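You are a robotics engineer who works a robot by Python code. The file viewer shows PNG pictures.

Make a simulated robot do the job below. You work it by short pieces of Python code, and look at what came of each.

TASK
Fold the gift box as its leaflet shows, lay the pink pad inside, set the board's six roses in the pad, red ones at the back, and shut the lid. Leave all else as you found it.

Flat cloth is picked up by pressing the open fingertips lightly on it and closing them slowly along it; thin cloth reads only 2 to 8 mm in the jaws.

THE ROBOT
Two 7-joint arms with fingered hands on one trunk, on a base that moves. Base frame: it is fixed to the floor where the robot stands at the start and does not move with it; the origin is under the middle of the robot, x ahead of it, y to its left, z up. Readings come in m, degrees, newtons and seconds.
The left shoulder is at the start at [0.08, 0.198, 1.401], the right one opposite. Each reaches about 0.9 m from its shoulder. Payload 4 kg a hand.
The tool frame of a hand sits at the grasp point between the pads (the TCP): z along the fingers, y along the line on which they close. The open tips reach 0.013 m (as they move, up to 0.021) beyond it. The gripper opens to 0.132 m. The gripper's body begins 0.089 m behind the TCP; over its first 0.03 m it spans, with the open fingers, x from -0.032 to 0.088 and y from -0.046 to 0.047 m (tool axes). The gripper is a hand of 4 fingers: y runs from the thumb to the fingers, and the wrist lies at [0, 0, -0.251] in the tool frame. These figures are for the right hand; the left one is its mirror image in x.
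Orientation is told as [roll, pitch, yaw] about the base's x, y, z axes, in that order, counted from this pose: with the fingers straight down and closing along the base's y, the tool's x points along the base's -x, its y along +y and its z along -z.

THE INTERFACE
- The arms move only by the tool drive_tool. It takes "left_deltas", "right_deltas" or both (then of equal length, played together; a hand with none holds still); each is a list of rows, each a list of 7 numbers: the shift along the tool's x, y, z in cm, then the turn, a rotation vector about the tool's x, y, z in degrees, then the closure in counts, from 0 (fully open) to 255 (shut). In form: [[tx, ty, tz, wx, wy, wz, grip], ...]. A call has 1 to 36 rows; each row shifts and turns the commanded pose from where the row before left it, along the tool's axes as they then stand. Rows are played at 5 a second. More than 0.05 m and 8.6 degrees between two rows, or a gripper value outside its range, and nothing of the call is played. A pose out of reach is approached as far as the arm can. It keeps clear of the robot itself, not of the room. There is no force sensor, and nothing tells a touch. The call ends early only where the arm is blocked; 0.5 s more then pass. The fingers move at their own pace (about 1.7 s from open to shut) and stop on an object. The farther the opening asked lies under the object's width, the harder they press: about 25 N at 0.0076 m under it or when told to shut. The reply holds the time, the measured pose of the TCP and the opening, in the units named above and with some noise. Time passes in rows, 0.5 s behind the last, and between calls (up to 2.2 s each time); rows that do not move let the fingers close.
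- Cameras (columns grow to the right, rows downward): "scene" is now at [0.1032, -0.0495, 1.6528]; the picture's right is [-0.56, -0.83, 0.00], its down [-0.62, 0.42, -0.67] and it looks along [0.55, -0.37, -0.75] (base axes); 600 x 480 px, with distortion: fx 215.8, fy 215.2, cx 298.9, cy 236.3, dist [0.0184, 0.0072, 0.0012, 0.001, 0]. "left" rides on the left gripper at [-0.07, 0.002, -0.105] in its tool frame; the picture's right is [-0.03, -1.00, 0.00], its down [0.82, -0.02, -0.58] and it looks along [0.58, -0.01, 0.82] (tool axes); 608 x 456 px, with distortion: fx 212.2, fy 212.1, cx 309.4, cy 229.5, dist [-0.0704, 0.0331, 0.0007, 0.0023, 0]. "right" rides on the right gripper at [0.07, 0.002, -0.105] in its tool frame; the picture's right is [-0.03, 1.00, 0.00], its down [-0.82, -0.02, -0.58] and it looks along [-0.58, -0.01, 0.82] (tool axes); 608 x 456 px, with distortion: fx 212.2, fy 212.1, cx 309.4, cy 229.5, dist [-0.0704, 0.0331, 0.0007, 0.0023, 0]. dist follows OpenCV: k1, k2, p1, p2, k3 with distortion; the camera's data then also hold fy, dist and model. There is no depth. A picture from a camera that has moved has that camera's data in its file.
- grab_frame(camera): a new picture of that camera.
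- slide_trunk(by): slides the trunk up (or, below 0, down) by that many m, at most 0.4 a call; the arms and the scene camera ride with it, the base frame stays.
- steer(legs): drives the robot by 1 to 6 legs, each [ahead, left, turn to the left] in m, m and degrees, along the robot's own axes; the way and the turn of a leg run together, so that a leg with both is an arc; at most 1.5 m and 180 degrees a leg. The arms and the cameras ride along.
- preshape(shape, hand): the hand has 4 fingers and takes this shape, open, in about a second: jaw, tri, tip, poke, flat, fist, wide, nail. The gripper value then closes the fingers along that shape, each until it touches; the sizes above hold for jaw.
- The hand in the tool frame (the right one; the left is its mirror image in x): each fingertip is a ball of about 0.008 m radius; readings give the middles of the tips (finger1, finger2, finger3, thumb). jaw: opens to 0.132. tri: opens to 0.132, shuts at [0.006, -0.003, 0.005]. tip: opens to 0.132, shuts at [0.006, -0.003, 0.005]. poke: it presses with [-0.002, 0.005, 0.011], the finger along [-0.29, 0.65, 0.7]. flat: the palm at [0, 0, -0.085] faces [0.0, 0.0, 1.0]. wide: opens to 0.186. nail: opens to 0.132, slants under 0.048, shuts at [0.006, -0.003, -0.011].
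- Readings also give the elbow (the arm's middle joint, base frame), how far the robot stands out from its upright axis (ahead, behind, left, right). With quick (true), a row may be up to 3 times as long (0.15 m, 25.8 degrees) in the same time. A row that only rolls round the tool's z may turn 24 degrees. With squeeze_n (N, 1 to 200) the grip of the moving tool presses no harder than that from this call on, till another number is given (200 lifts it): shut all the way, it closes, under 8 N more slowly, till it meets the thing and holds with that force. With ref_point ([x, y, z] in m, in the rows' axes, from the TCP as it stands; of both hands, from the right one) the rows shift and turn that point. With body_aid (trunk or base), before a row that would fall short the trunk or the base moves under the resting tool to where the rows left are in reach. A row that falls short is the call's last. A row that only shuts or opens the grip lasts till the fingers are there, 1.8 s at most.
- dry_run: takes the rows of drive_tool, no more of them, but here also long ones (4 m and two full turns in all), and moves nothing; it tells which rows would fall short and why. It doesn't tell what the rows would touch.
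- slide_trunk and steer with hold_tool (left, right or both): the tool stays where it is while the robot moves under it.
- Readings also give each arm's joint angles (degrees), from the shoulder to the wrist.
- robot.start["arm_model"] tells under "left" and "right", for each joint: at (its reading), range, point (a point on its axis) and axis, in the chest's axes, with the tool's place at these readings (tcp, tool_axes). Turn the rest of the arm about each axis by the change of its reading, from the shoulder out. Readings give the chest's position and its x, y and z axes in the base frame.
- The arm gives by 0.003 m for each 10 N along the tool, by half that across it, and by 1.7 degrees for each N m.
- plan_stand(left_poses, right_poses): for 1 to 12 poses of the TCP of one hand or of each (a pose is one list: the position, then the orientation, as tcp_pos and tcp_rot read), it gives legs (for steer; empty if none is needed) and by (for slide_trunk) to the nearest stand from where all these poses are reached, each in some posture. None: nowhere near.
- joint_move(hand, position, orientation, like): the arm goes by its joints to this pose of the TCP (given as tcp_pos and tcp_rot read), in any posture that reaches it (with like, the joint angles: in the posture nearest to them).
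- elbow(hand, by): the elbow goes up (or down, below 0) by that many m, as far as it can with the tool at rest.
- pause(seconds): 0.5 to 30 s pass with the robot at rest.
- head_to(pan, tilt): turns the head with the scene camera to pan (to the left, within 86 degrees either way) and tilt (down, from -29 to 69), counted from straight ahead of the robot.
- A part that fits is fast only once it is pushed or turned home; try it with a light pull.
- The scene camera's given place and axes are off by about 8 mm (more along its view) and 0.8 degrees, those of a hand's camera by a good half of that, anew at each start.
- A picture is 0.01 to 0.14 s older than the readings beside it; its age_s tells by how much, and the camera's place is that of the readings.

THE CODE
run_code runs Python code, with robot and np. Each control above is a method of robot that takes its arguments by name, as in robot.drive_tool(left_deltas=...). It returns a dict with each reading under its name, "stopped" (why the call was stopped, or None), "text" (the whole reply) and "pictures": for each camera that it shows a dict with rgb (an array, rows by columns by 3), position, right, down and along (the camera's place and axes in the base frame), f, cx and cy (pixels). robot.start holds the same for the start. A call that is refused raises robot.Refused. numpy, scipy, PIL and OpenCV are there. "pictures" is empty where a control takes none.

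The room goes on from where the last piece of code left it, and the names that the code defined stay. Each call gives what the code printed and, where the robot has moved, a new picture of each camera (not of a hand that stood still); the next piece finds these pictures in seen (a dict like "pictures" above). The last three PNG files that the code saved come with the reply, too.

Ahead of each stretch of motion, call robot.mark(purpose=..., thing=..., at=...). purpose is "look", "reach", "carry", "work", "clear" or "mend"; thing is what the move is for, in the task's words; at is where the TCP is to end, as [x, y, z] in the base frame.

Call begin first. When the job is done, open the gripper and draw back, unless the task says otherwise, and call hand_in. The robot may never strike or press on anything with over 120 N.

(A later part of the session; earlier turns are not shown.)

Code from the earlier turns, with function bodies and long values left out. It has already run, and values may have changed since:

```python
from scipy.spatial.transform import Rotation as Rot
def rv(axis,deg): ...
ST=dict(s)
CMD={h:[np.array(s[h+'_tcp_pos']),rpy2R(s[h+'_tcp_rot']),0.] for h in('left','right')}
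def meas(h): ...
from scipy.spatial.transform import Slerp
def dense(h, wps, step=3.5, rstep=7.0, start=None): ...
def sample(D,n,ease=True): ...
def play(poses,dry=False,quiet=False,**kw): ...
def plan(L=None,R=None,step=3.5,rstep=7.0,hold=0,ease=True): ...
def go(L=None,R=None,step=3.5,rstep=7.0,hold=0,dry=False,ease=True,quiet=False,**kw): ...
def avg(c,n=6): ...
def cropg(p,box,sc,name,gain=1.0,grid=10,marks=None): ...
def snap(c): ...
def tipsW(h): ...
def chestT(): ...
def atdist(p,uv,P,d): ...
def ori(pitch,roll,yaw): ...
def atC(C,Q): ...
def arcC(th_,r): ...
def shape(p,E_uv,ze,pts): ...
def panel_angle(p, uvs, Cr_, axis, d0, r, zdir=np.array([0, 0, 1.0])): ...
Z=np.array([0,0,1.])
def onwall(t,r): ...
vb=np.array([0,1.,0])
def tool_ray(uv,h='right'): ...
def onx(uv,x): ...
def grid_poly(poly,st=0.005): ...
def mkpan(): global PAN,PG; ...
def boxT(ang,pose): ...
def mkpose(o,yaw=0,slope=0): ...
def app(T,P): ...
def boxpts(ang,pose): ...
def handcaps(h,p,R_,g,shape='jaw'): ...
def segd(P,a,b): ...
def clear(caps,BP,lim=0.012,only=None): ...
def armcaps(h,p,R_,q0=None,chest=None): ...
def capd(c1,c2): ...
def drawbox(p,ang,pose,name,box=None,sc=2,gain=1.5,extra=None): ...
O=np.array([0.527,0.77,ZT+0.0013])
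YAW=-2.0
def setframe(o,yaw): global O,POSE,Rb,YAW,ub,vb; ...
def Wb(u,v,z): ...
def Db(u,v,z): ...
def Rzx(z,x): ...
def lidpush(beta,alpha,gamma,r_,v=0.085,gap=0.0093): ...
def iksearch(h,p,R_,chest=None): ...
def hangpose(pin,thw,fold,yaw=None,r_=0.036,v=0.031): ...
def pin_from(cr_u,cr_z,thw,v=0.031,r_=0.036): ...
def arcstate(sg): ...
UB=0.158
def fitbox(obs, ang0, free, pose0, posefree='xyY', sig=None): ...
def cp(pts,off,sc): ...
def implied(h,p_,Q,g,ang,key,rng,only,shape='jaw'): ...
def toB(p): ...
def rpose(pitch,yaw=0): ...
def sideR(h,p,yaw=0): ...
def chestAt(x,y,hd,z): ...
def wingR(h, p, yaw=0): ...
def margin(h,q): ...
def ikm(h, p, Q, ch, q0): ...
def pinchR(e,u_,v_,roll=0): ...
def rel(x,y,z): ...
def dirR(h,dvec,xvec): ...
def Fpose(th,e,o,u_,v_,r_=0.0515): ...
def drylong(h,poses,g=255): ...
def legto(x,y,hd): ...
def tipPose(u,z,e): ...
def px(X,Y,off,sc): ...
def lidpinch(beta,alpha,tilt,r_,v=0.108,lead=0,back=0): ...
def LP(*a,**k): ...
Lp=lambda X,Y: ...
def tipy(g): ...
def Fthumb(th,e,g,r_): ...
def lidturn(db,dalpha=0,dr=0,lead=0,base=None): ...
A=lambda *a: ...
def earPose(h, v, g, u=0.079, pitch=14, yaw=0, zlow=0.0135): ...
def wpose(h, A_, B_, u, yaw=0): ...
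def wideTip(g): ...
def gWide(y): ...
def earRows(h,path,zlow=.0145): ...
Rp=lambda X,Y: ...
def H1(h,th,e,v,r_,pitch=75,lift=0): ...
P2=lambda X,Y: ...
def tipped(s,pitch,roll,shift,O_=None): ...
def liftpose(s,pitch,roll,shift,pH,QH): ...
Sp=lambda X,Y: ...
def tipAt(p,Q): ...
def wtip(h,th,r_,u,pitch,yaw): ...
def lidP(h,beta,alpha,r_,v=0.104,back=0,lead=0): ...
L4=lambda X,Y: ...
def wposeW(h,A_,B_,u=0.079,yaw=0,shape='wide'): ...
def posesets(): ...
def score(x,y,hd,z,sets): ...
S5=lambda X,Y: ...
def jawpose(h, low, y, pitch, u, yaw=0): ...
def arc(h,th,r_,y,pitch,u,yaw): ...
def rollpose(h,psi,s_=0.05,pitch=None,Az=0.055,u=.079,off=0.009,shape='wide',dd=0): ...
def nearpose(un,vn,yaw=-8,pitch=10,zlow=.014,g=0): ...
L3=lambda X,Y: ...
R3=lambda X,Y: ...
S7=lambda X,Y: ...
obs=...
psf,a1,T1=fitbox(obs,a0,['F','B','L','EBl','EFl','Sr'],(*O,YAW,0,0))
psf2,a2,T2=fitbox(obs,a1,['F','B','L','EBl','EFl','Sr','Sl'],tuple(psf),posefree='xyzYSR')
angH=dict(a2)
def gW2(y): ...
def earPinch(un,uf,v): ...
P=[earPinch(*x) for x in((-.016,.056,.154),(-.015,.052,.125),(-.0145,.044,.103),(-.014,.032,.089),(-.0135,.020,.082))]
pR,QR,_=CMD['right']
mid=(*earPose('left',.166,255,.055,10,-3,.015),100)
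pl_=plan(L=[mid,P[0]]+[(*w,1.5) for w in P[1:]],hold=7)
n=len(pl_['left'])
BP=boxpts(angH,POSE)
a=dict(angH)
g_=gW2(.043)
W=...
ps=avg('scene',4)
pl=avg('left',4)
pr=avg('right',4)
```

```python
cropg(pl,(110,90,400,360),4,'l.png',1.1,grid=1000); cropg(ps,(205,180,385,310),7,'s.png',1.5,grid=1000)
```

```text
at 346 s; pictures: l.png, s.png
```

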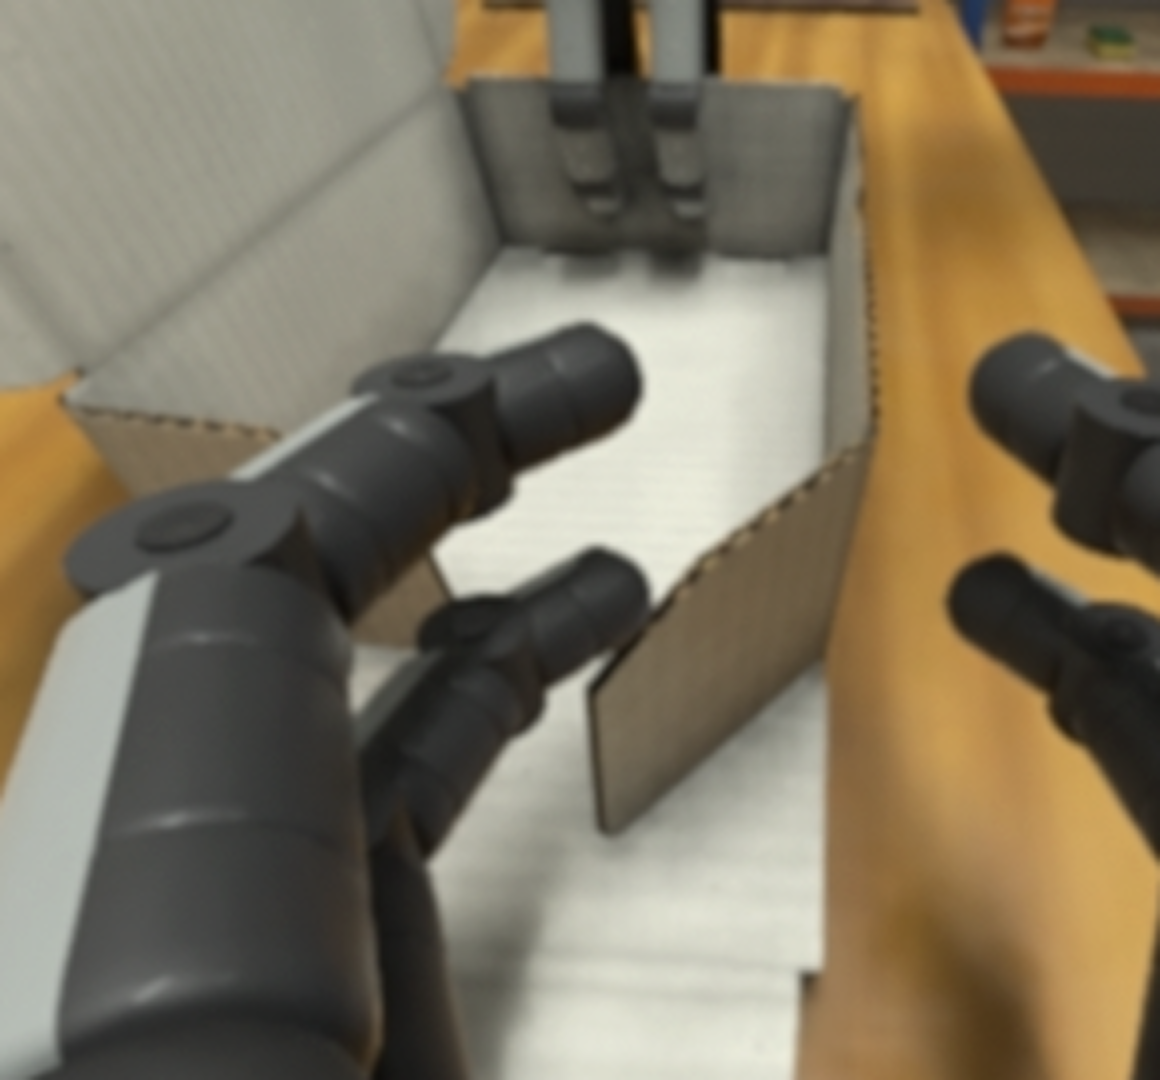

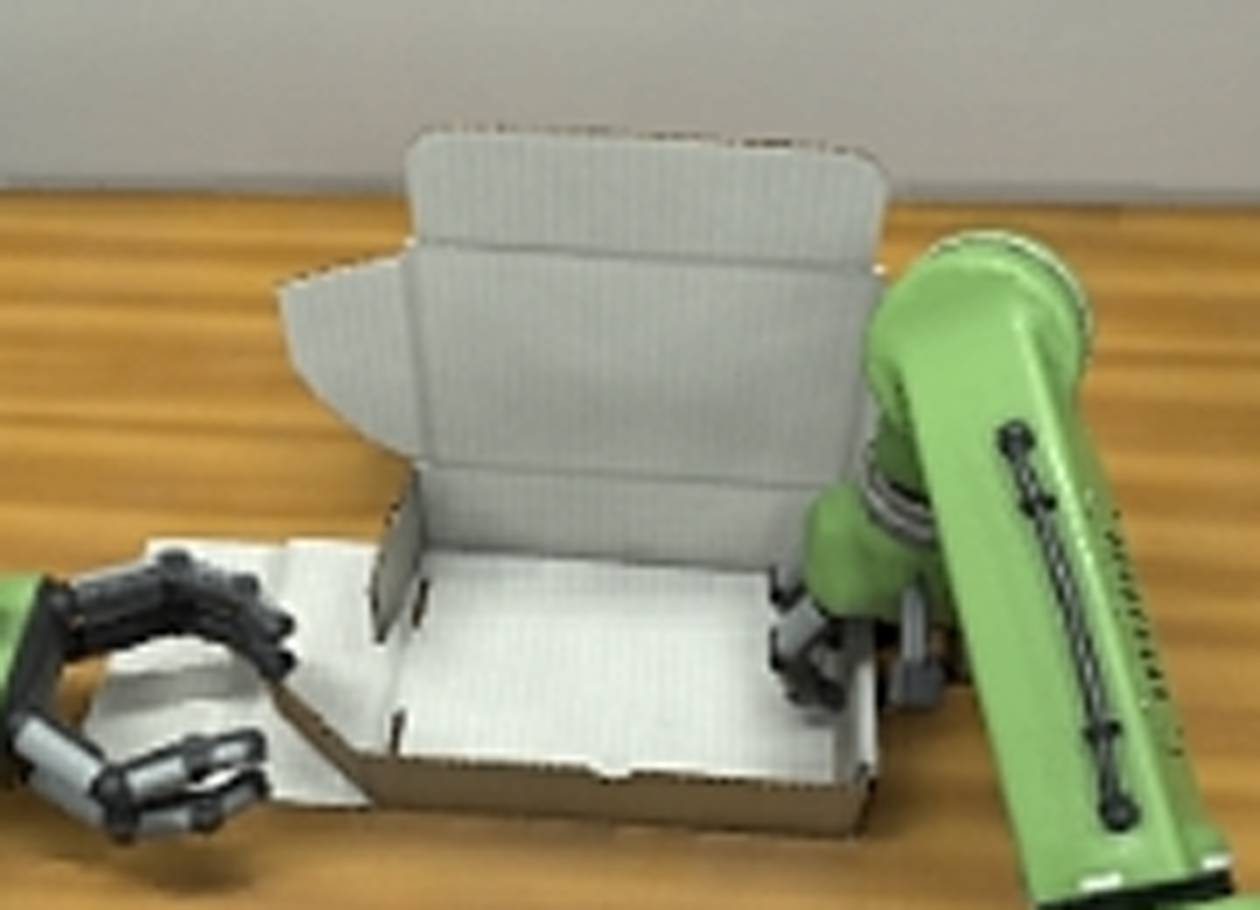

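```python
L4=lambda X,Y:px(X,Y,(110,90),4)
obs=[(pl,'B',(0.2305,0.119),L4(62,400)),(pl,'F',(-0.072,0.119),L4(875,435)),(pl,'F',(-0.072,-0.119),L4(855,95)),(pl,'B',(0.2305,-0.119),L4(452,85)),(pl,'EFl',(-0.052,0.192),L4(590,695)),(pl,'EFl',(-0.002,0.192),L4(603,840)),
(pl,'Sl',(0,0.195),L4(823,972)),(pl,'Sl',(0,0.122),L4(828,665)),(pl,'base',(0.158,-0.113),L4(502,247)),(pl,'base',(0,-0.113),L4(828,257)),
(pr,'base',(0.137,0.116),P2(1124,497)),(pr,'base',(0.105,0.116),P2(1184,443)),(pr,'base',(0.158,0.119),P2(1108,530)),
(ps,'Il',(0.152,0.276),S7(148,540)),(ps,'Sl',(0.158,0.195),S7(290,539)),(ps,'F',(0,-0.119),S7(858,838)),(ps,'F',(0,0.119),S7(372,805)),(ps,'L',(0.3835,0.111),S7(410,242)),(ps,'Dl',(0.3555,0.174),S7(278,290)),(ps,'EBl',(0.16,0.192),S7(380,642)),(ps,'base',(0.121,0.116),S7(421,602))]
a0=dict(angH); a0.update(EFl=45,EBl=80,B=85,F=84)
psf2,a2,T2=fitbox(obs,a0,['F','B','L','EBl','EFl','Sl'],(*O,YAW-2,0,0),posefree='xyzYSR')
print('corners',[(app(T2,A(u_,v_,0))).round(4) for u_,v_ in((0,-.122),(.158,-.122),(0,.122),(.158,.122))])
print(clear(handcaps('left',*meas('left'),CMD['left'][2],'wide'),boxpts(a2,T2)))
drawbox(pl,a2,T2,'l.png',None,2,gain=1.1)
```

```text
pose [ 0.6966  0.9331  0.7654 -3.7476 -0.2662  1.864 ] {'F': 86.1, 'B': 85.4, 'L': 1.0, 'EBl': 79.2, 'EFl': 40.9, 'Sl': -2.2} res [0.1 1.1 0.3 0.9 1.2 0.6 3.7 2.4 2.2 2.1 2.  0.7 3.6 0.2 0.1 0.4 0.5 0.8 0.7 0.4 0.3]
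corners [array([0.6887, 0.8114, 0.7614]), array([0.8463, 0.8011, 0.7622]), array([0.7046, 1.0548, 0.7694]), array([0.8622, 1.0444, 0.7701])]
{'EFl': (-0.7, '+f3')}
at 346 s; pictures: l.png
```

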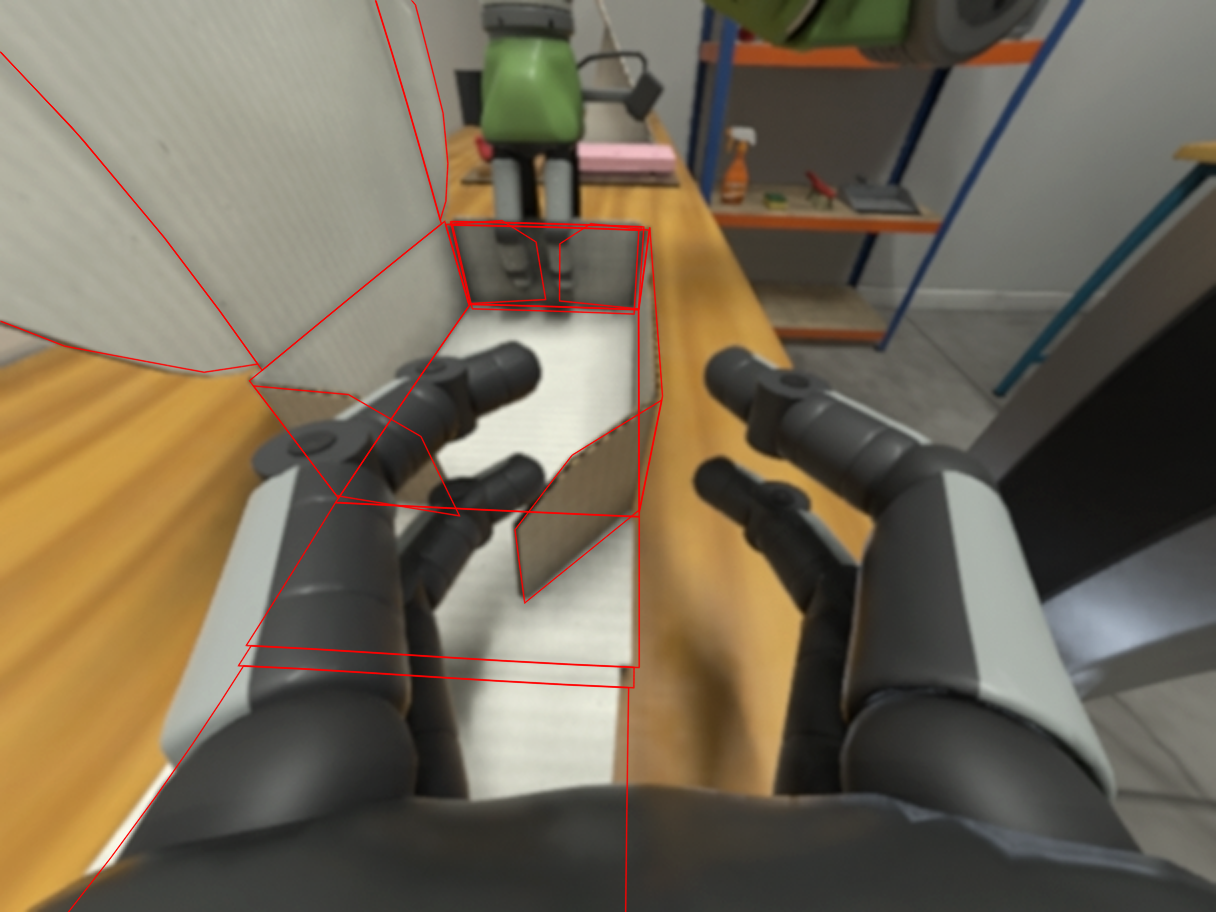

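```python
setframe((0.6966,0.9331,0.7611),-3.75); angH=dict(a2); angH['Sl']=0
g_=gW2(.058)
W=[(*earPose('left',.158,255,.030,14,0,.096),gW2(.04)),(*earPose('left',.185,255,.072,14,0,.085),g_),(*earPose('left',.190,255,.079,14,0,.022),g_)]
robot.mark(purpose='mend',thing='gift box: left ears',at=[float(x) for x in W[-1][0]])
print(drylong('left',[w[:2] for w in W]))
r=go(L=W)
ps=avg('scene',4); pl=avg('left',4); pr=avg('right',4); print(ST['left_fingertips'])
drawbox(pl,angH,POSE,'l.png',None,2,gain=1.1); drawbox(ps,angH,POSE,'s.png',(190,160,410,320),5)
```

```text
every row is in reach
left [0.7886 1.124  0.8006] [ -1.5 -75.7 -92.1] open 0.1008 err mm [ 0.4  1.6 -1.2] deg 0.5 q [31.1, 33.5, 19.0, 16.1, 124.8, -150.9, 31.1]
right [0.7683 0.805  0.7935] [ 4.6  0.1 -3.4] open 0.0131 err mm [ 2.  -1.1  1.5] deg 0.5 q [-10.9, -9.4, 61.4, 56.2, 56.3, -136.6, -24.1]
t 348.2 base [0.2688, 0.9124, -1.1] chest [0.2702, 0.9145, 1.2234]
[[-0.0174, 0.0587, 0.0061], [0.0179, 0.0599, 0.006], [0.0174, -0.0593, 0.0051], [-0.0174, -0.0589, 0.0048]]
at 348 s; pictures: scene, left, l.png, s.png
```

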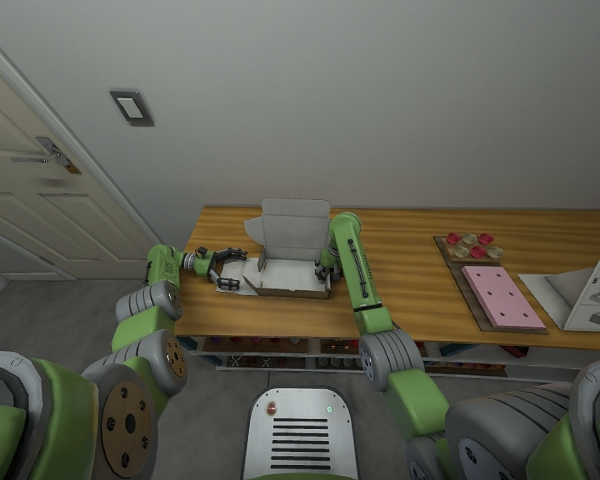

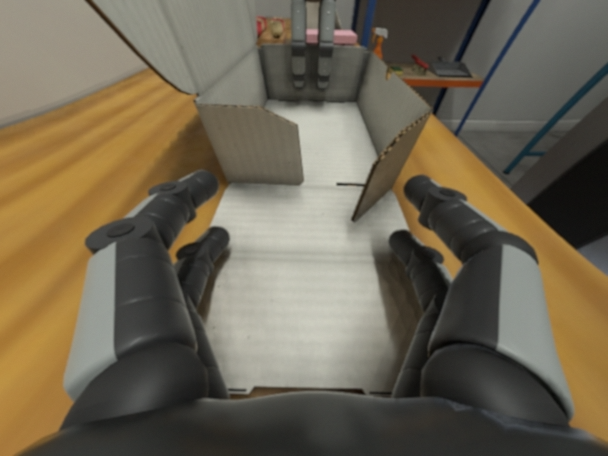

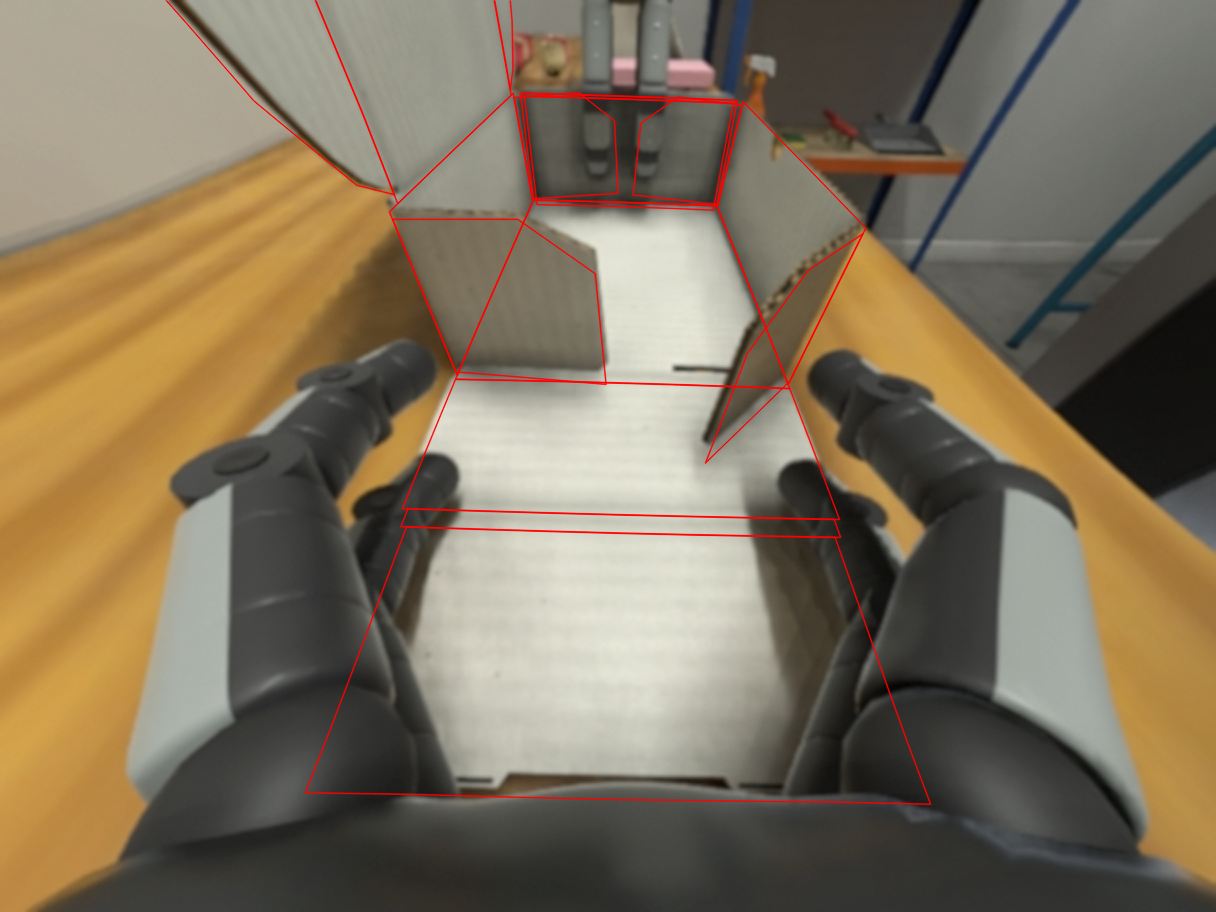

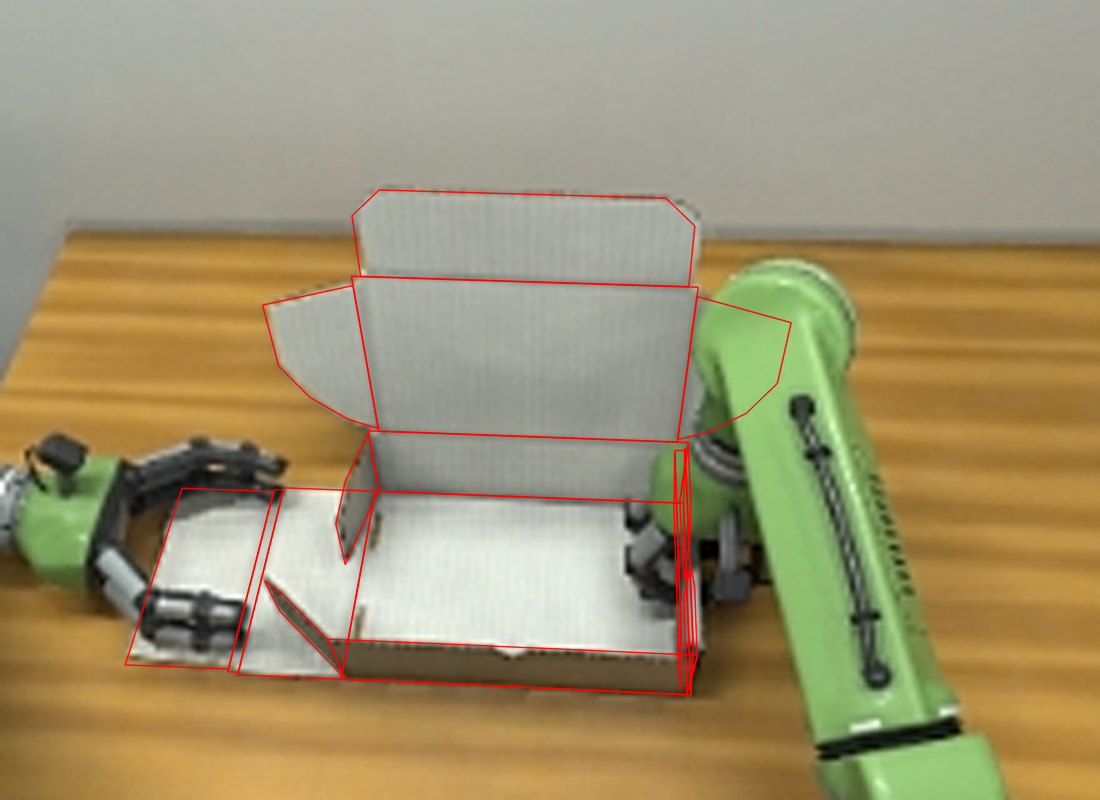

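```python
h='left'
path2=[(0.055,0.176,.079),(0.048,0.168,.079),(0.041,0.160,.079),(0.034,0.151,.079),(0.029,0.140,.079),(0.027,0.128,.079),(0.027,0.116,.079),(0.030,0.104,.078),(0.035,0.094,.078),(0.041,0.086,.077),(0.046,0.081,.076),(0.049,0.079,.0755)]
rows=earRows(h,path2,zlow=.017)
robot.mark(purpose='work',thing='gift box: left ears',at=[float(x) for x in rows[-1][0]])
r=play({'left':rows+[rows[-1]]*7})
ps=avg('scene',4); pl=avg('left',4); print(ST['left_fingertips'])
a=dict(angH); a.update(EFl=160,EBl=150)
drawbox(pl,a,POSE,'l.png',None,2,gain=1.1); drawbox(ps,a,POSE,'s.png',(190,160,410,320),5)
```

```text
left [0.7771 1.0184 0.796 ] [ -1.4 -75.5 -92.1] open 0.0795 err mm [-0.6  2.2 -0.8] deg 0.7 q [20.4, 11.1, 33.6, 32.2, 122.3, -137.9, 33.5]
right [0.7683 0.8047 0.7935] [ 4.6  0.1 -3.4] open 0.0131 err mm [ 2.  -1.4  1.5] deg 0.5 q [-10.9, -9.4, 61.6, 56.1, 56.4, -136.8, -23.9]
t 353.2 base [0.2688, 0.9124, -1.1] chest [0.2699, 0.9136, 1.2236]
[[-0.0184, 0.0472, 0.0067], [0.0185, 0.0474, 0.0055], [0.0177, -0.0463, 0.0063], [-0.0182, -0.0482, 0.0051]]
at 353 s; pictures: scene, left, l.png, s.png
```

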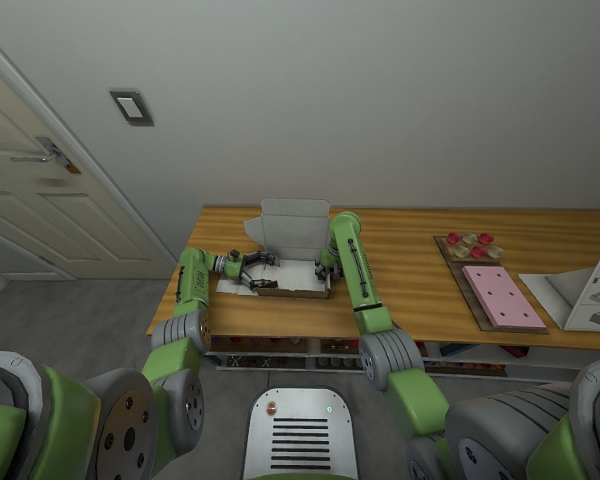

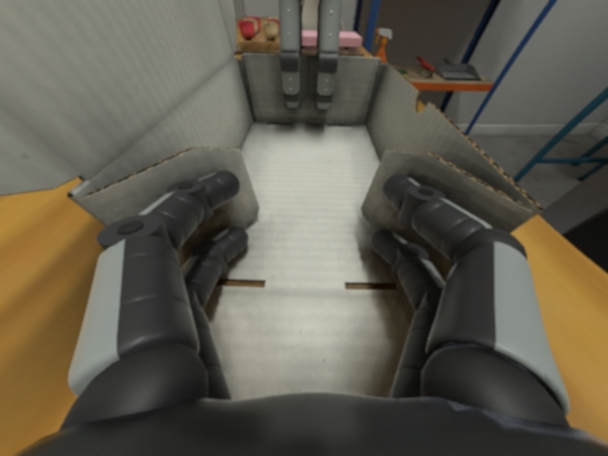

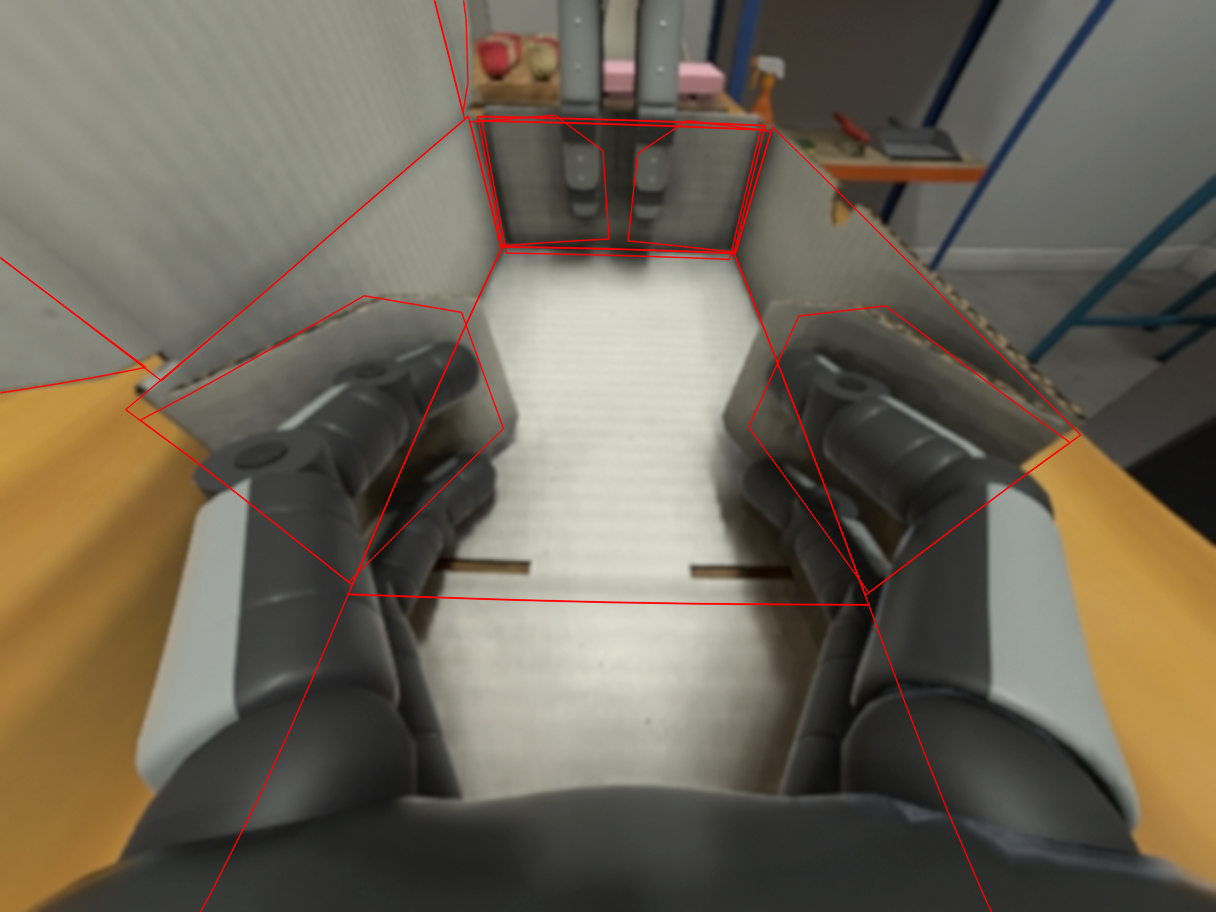

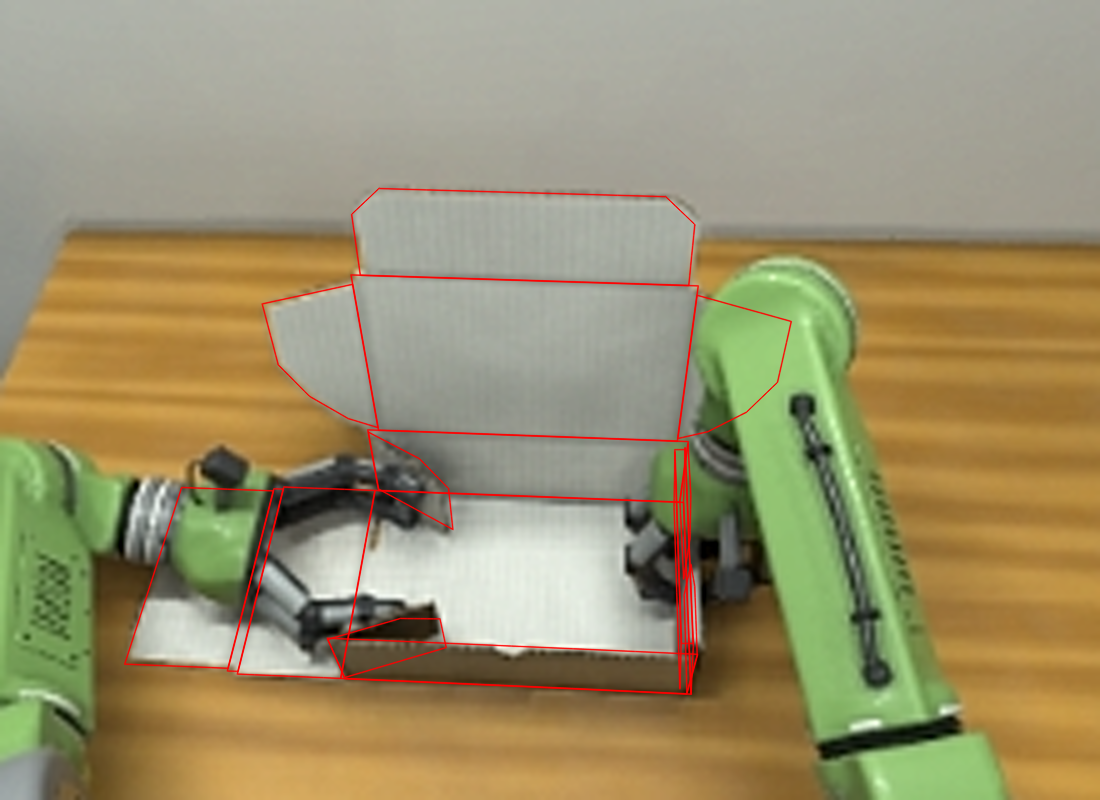

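```python
def tipX(p,Q,th):
    c=Wb(UB+.001,0,-.001); Rm=rv(vb,th); return c+Rm@(p-c),Rm@Q
pR0,QR0,_=CMD['right']
for yw,pt_ in((12,15),(20,18),(25,20)):
    pre=jawpose('left',(-.180,.02),.0375,pt_,.030,yw); q,e=ikm('left',pre[0],pre[1],chestT(),np.array(ST['left_joint angles'])); print(yw,pt_,q.round(0),round(e,1))
pre=jawpose('left',(-.182,.02),.0375,18,.026,20); ins=jawpose('left',(-.136,.0165),.0375,18,.041,20)
w1=(*earPose(h,.115,255,.078,14,0,.018),gW2(.032)); w2=(*earPose(h,.17,255,.074,15,-3,.035),gW2(.032))
Qm=Slerp([0,1],Rot.from_matrix([w2[1],pre[1]]))(0.7).as_matrix()
WL=[w1,w2,(Wb(.04,.275,.088),Qm,172),pre]
pl_=plan(L=WL,rstep=8); n=len(pl_['left']); k0=n-8
pl_['right']=[(*tipX(pR0,QR0,17*np.clip((i+1-k0)/8,0,1)),255) for i in range(n)]
a=dict(angH); a.update(EFl=87,EBl=88)
for i,w in enumerate(pl_['left']+[ins]):
    th=17*np.clip((i+1-k0)/8,0,1); T_=POSE.copy(); pp,QQ=tipX(O,POSE[:3,:3],th); T_[:3,:3]=QQ; T_[:3,3]=pp
    print(toB(w[0]).round(3),round(w[2]),round(th),clear(handcaps('left',*w,'wide'),boxpts(a,T_),lim=.008))
play(pl_,dry=True); print(drylong('left',[w[:2] for w in WL+[ins]]))
```

```text
12 15 [  46.   23.   38.   11.  133. -162.  -49.] 0.1
20 18 [  48.    8.   49.   22.  127. -152.  -49.] 0.0
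25 20 [  49.   -0.   56.   25.  121. -144.  -52.] 0.0
[0.077 0.102 0.036] 162 0 {'EFl': (-7.6, '-t2'), 'EBl': (-8.9, '-f2')}
[0.077 0.129 0.039] 190 0 {'EFl': (-6.9, '-t3'), 'EBl': (-5.8, '-f3')}
[0.075 0.161 0.05 ] 190 0 {}
[0.071 0.182 0.056] 189 0 {}
[0.067 0.195 0.061] 187 0 {}
[0.062 0.208 0.065] 184 0 {}
[0.058 0.221 0.07 ] 182 0 {}
[0.054 0.234 0.074] 179 2 {}
[0.049 0.247 0.079] 177 4 {}
[0.045 0.26  0.083] 175 6 {}
[0.041 0.273 0.087] 172 8 {}
[0.036 0.281 0.08 ] 172 11 {}
[0.031 0.287 0.071] 172 13 {'Il': (6.7, '-t3')}
[0.026 0.294 0.061] 171 15 {}
[0.024 0.297 0.057] 171 17 {}
[0.039 0.251 0.054] 171 17 {'Il': (5.7, '+t3')}
every row is in reach
left fingertips at the last pose, as now bent (base frame): [[0.729, 1.205, 0.862], [0.763, 1.215, 0.862], [0.755, 1.243, 0.772], [0.72, 1.234, 0.772]]
right fingertips at the last pose, as now bent (base frame): [[0.763, 0.819, 0.818], [0.798, 0.817, 0.808], [0.796, 0.798, 0.806], [0.761, 0.8, 0.817]]
every row is in reach
at 353 s; pictures: scene
```

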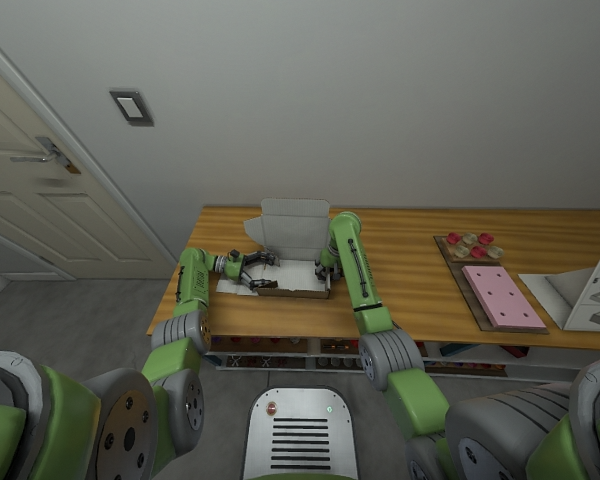

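```python
WL=[w1,w2,(Wb(.04,.288,.088),Qm,172),pre]
pl_=plan(L=WL,rstep=8); n=len(pl_['left']); k0=n-8
pl_['right']=[(*tipX(pR0+.001*Z,QR0,17*np.clip((i+1-k0)/8,0,1)),255) for i in range(n)]
robot.mark(purpose='reach',thing='gift box: left side wall',at=[float(x) for x in pre[0]])
r=play(pl_)
ps=avg('scene',4); pl=avg('left',4); pr=avg('right',4)
T_=POSE.copy(); pp,QQ=tipX(O,POSE[:3,:3],17); T_[:3,:3]=QQ; T_[:3,3]=pp
drawbox(pl,a,T_,'l.png',None,2,gain=1.2); drawbox(ps,a,T_,'s.png',(170,150,390,310),5); drawbox(pr,a,T_,'r.png',None,2,gain=1.3)
```

```text
left [0.7408 1.2298 0.8181] [  71.8   -0.1 -163.2] open 0.0599 err mm [ 0.5  2.  -0.2] deg 0.6 q [49.0, 8.2, 41.7, 31.4, 131.5, -155.9, -42.9]
right [0.7809 0.8038 0.8151] [ 4.8 17.1 -3.5] open 0.0131 err mm [ 1.5 -1.4 -0.1] deg 0.5 q [-8.4, 11.7, 61.3, 24.9, 70.5, -150.1, -14.5]
t 357.0 base [0.2687, 0.9124, -1.1] chest [0.27, 0.9135, 1.2279]
at 357 s; pictures: scene, right, left, l.png, s.png, r.png
```

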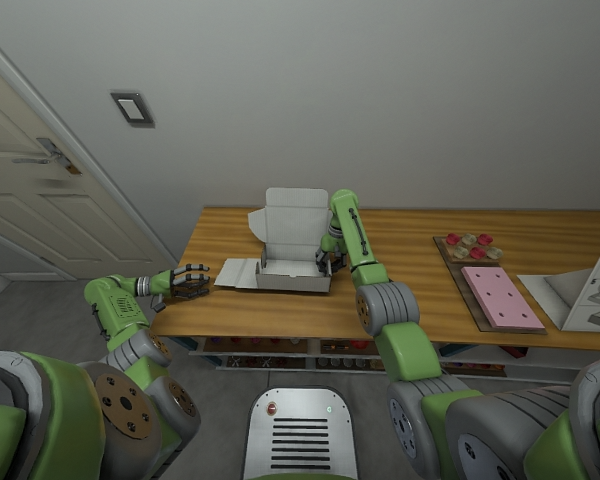

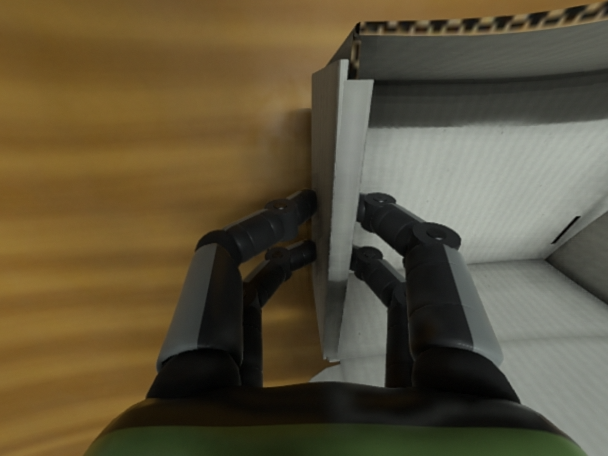

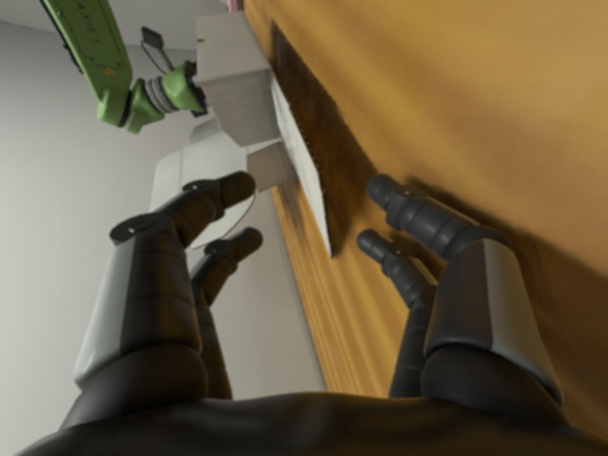

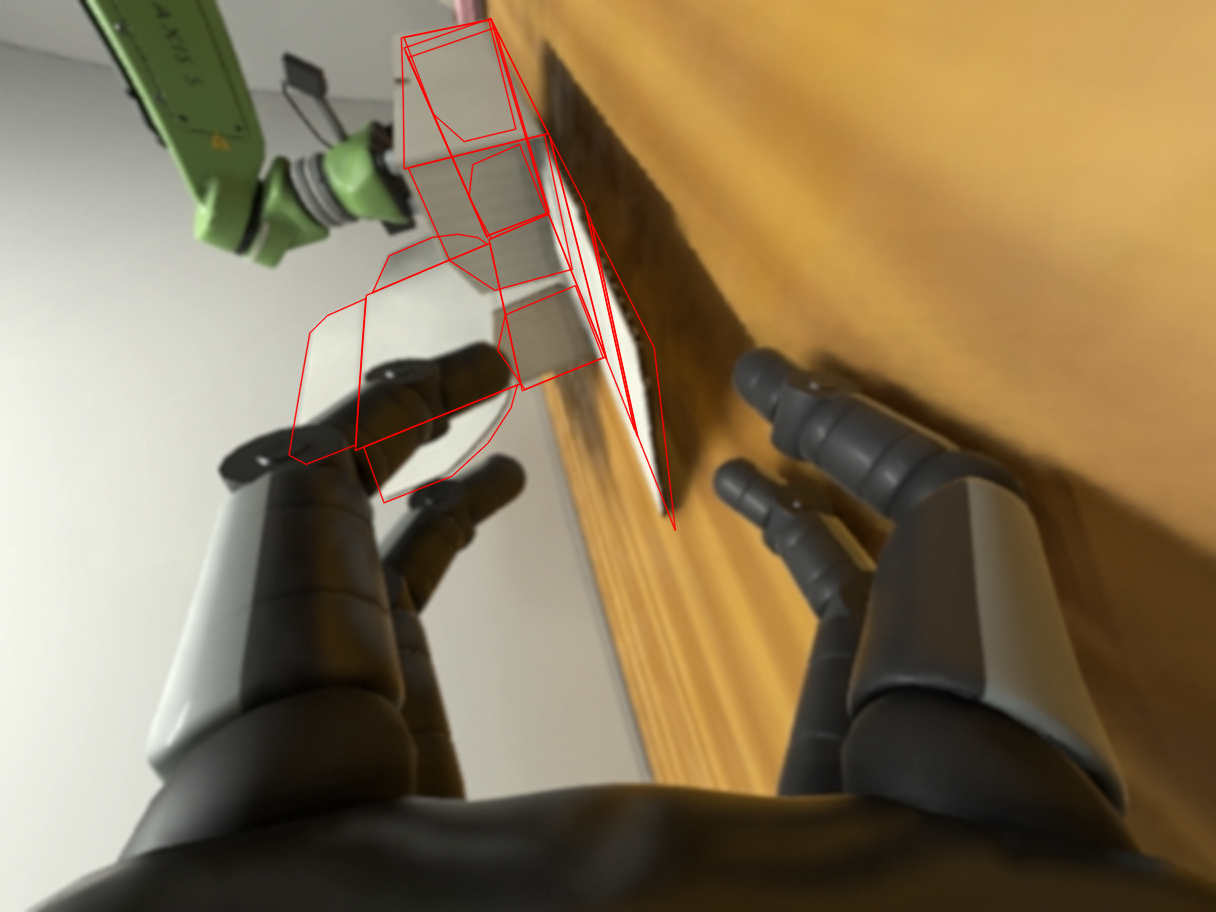

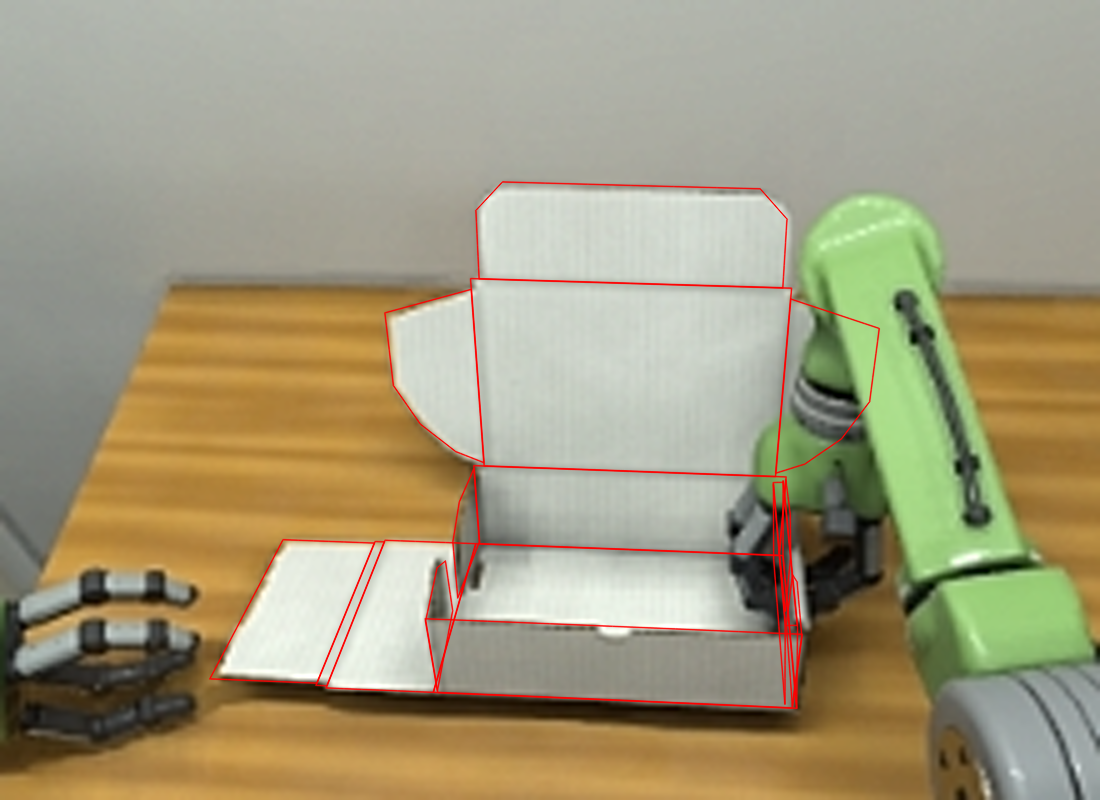

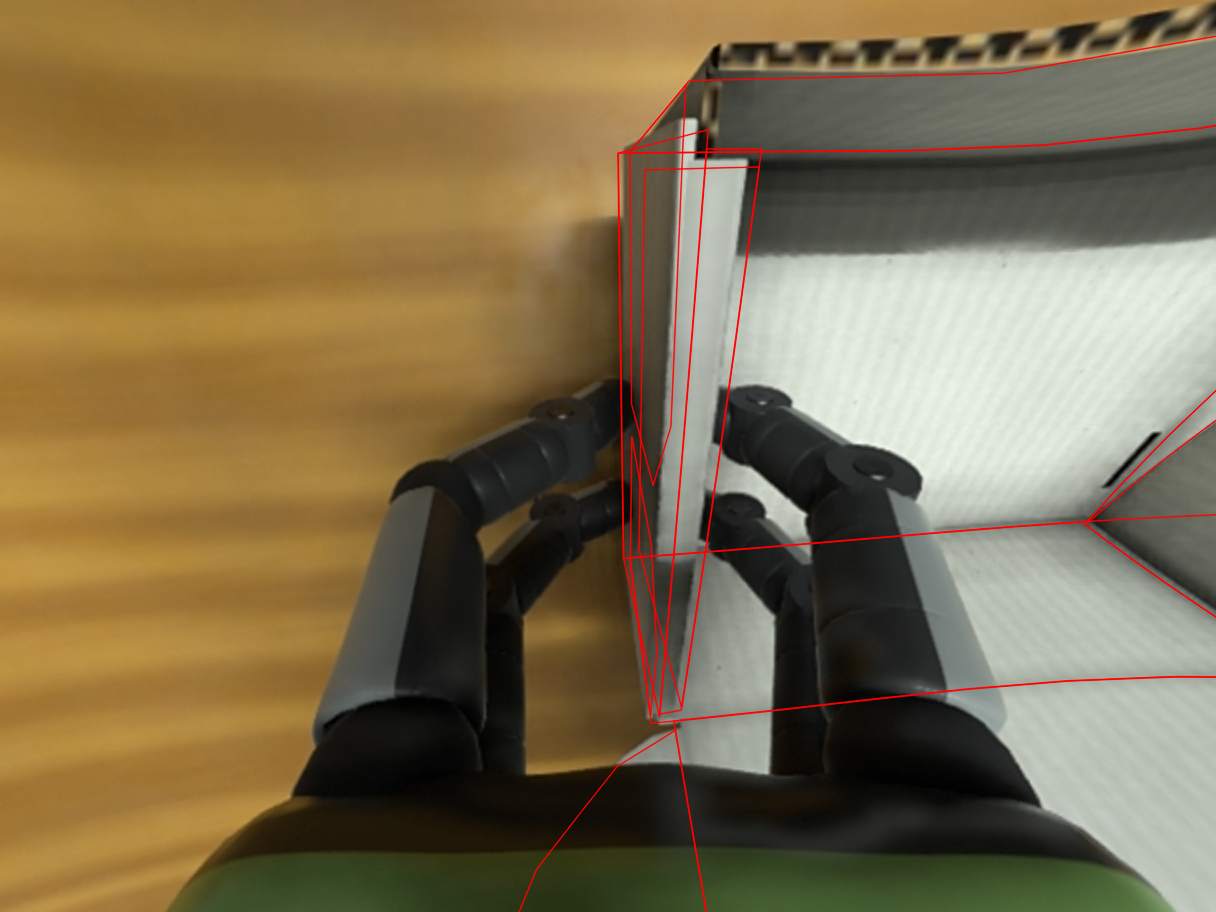

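```python
h='left'
ins=jawpose('left',(-.134,.0165),.0375,18,.041,20)
robot.mark(purpose='work',thing='gift box: left side wall',at=[float(x) for x in arc(h,77,.117,.0375,-1,.079,0)[0]])
pl1=plan(L=[ins]); pl1['right']=[tuple(CMD['right'])]*len(pl1['left'])
hold_=arc(h,13,.135,.0375,17,.047,17)
nn=6; D=dense(h,[hold_],start=ins); L2=sample(D,nn,False); R2=[(*tipX(pR0+.0005*Z,QR0,17*(1-x)),255) for x in(.12,.32,.54,.76,.93,1)]
W=[(*arc(h,th,rr,.0375,pt_,u_,yw),2.0) for th,rr,pt_,u_,yw in((22,.133,15,.055,14),(35,.130,12,.063,10),(50,.126,8,.070,6),(65,.122,3,.076,2),(77,.117,-1,.079,0))]
D=dense(h,W,start=hold_); n3=int(np.ceil(D[0][-1]))+1; L3_=sample(D,n3,True)
allL=pl1['left']+L2+L3_; allR=pl1['right']+R2+[R2[-1]]*n3
print(len(allL))
r=play({'left':allL,'right':allR})
ps=avg('scene',4); pl=avg('left',4); pr=avg('right',4)
a=dict(angH); a.update(Sl=80,Il=3,EFl=87,EBl=89); angH=dict(a)
drawbox(pl,a,POSE,'l.png',None,2,gain=1.2); drawbox(ps,a,POSE,'s.png',(170,150,390,310),5); drawbox(pr,a,POSE,'r.png',None,2,gain=1.3)
```

```text
16
left [0.7877 1.0839 0.9102] [ 90.4  -0.3 177. ] open 0.0603 err mm [ 2.2  2.3 -2.3] deg 1.0 q [28.0, 19.1, 50.1, 1.8, 154.2, -164.1, -36.8]
right [0.7681 0.804  0.7923] [ 5.   0.1 -3.7] open 0.012 err mm [ 1.8 -2.1 -0.2] deg 0.5 q [-10.3, -9.6, 60.8, 56.4, 55.6, -135.0, -25.5]
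t 360.7 base [0.2688, 0.9125, -1.1] chest [0.2693, 0.9138, 1.2286]
at 361 s; pictures: scene, right, left, l.png, s.png, r.png
```

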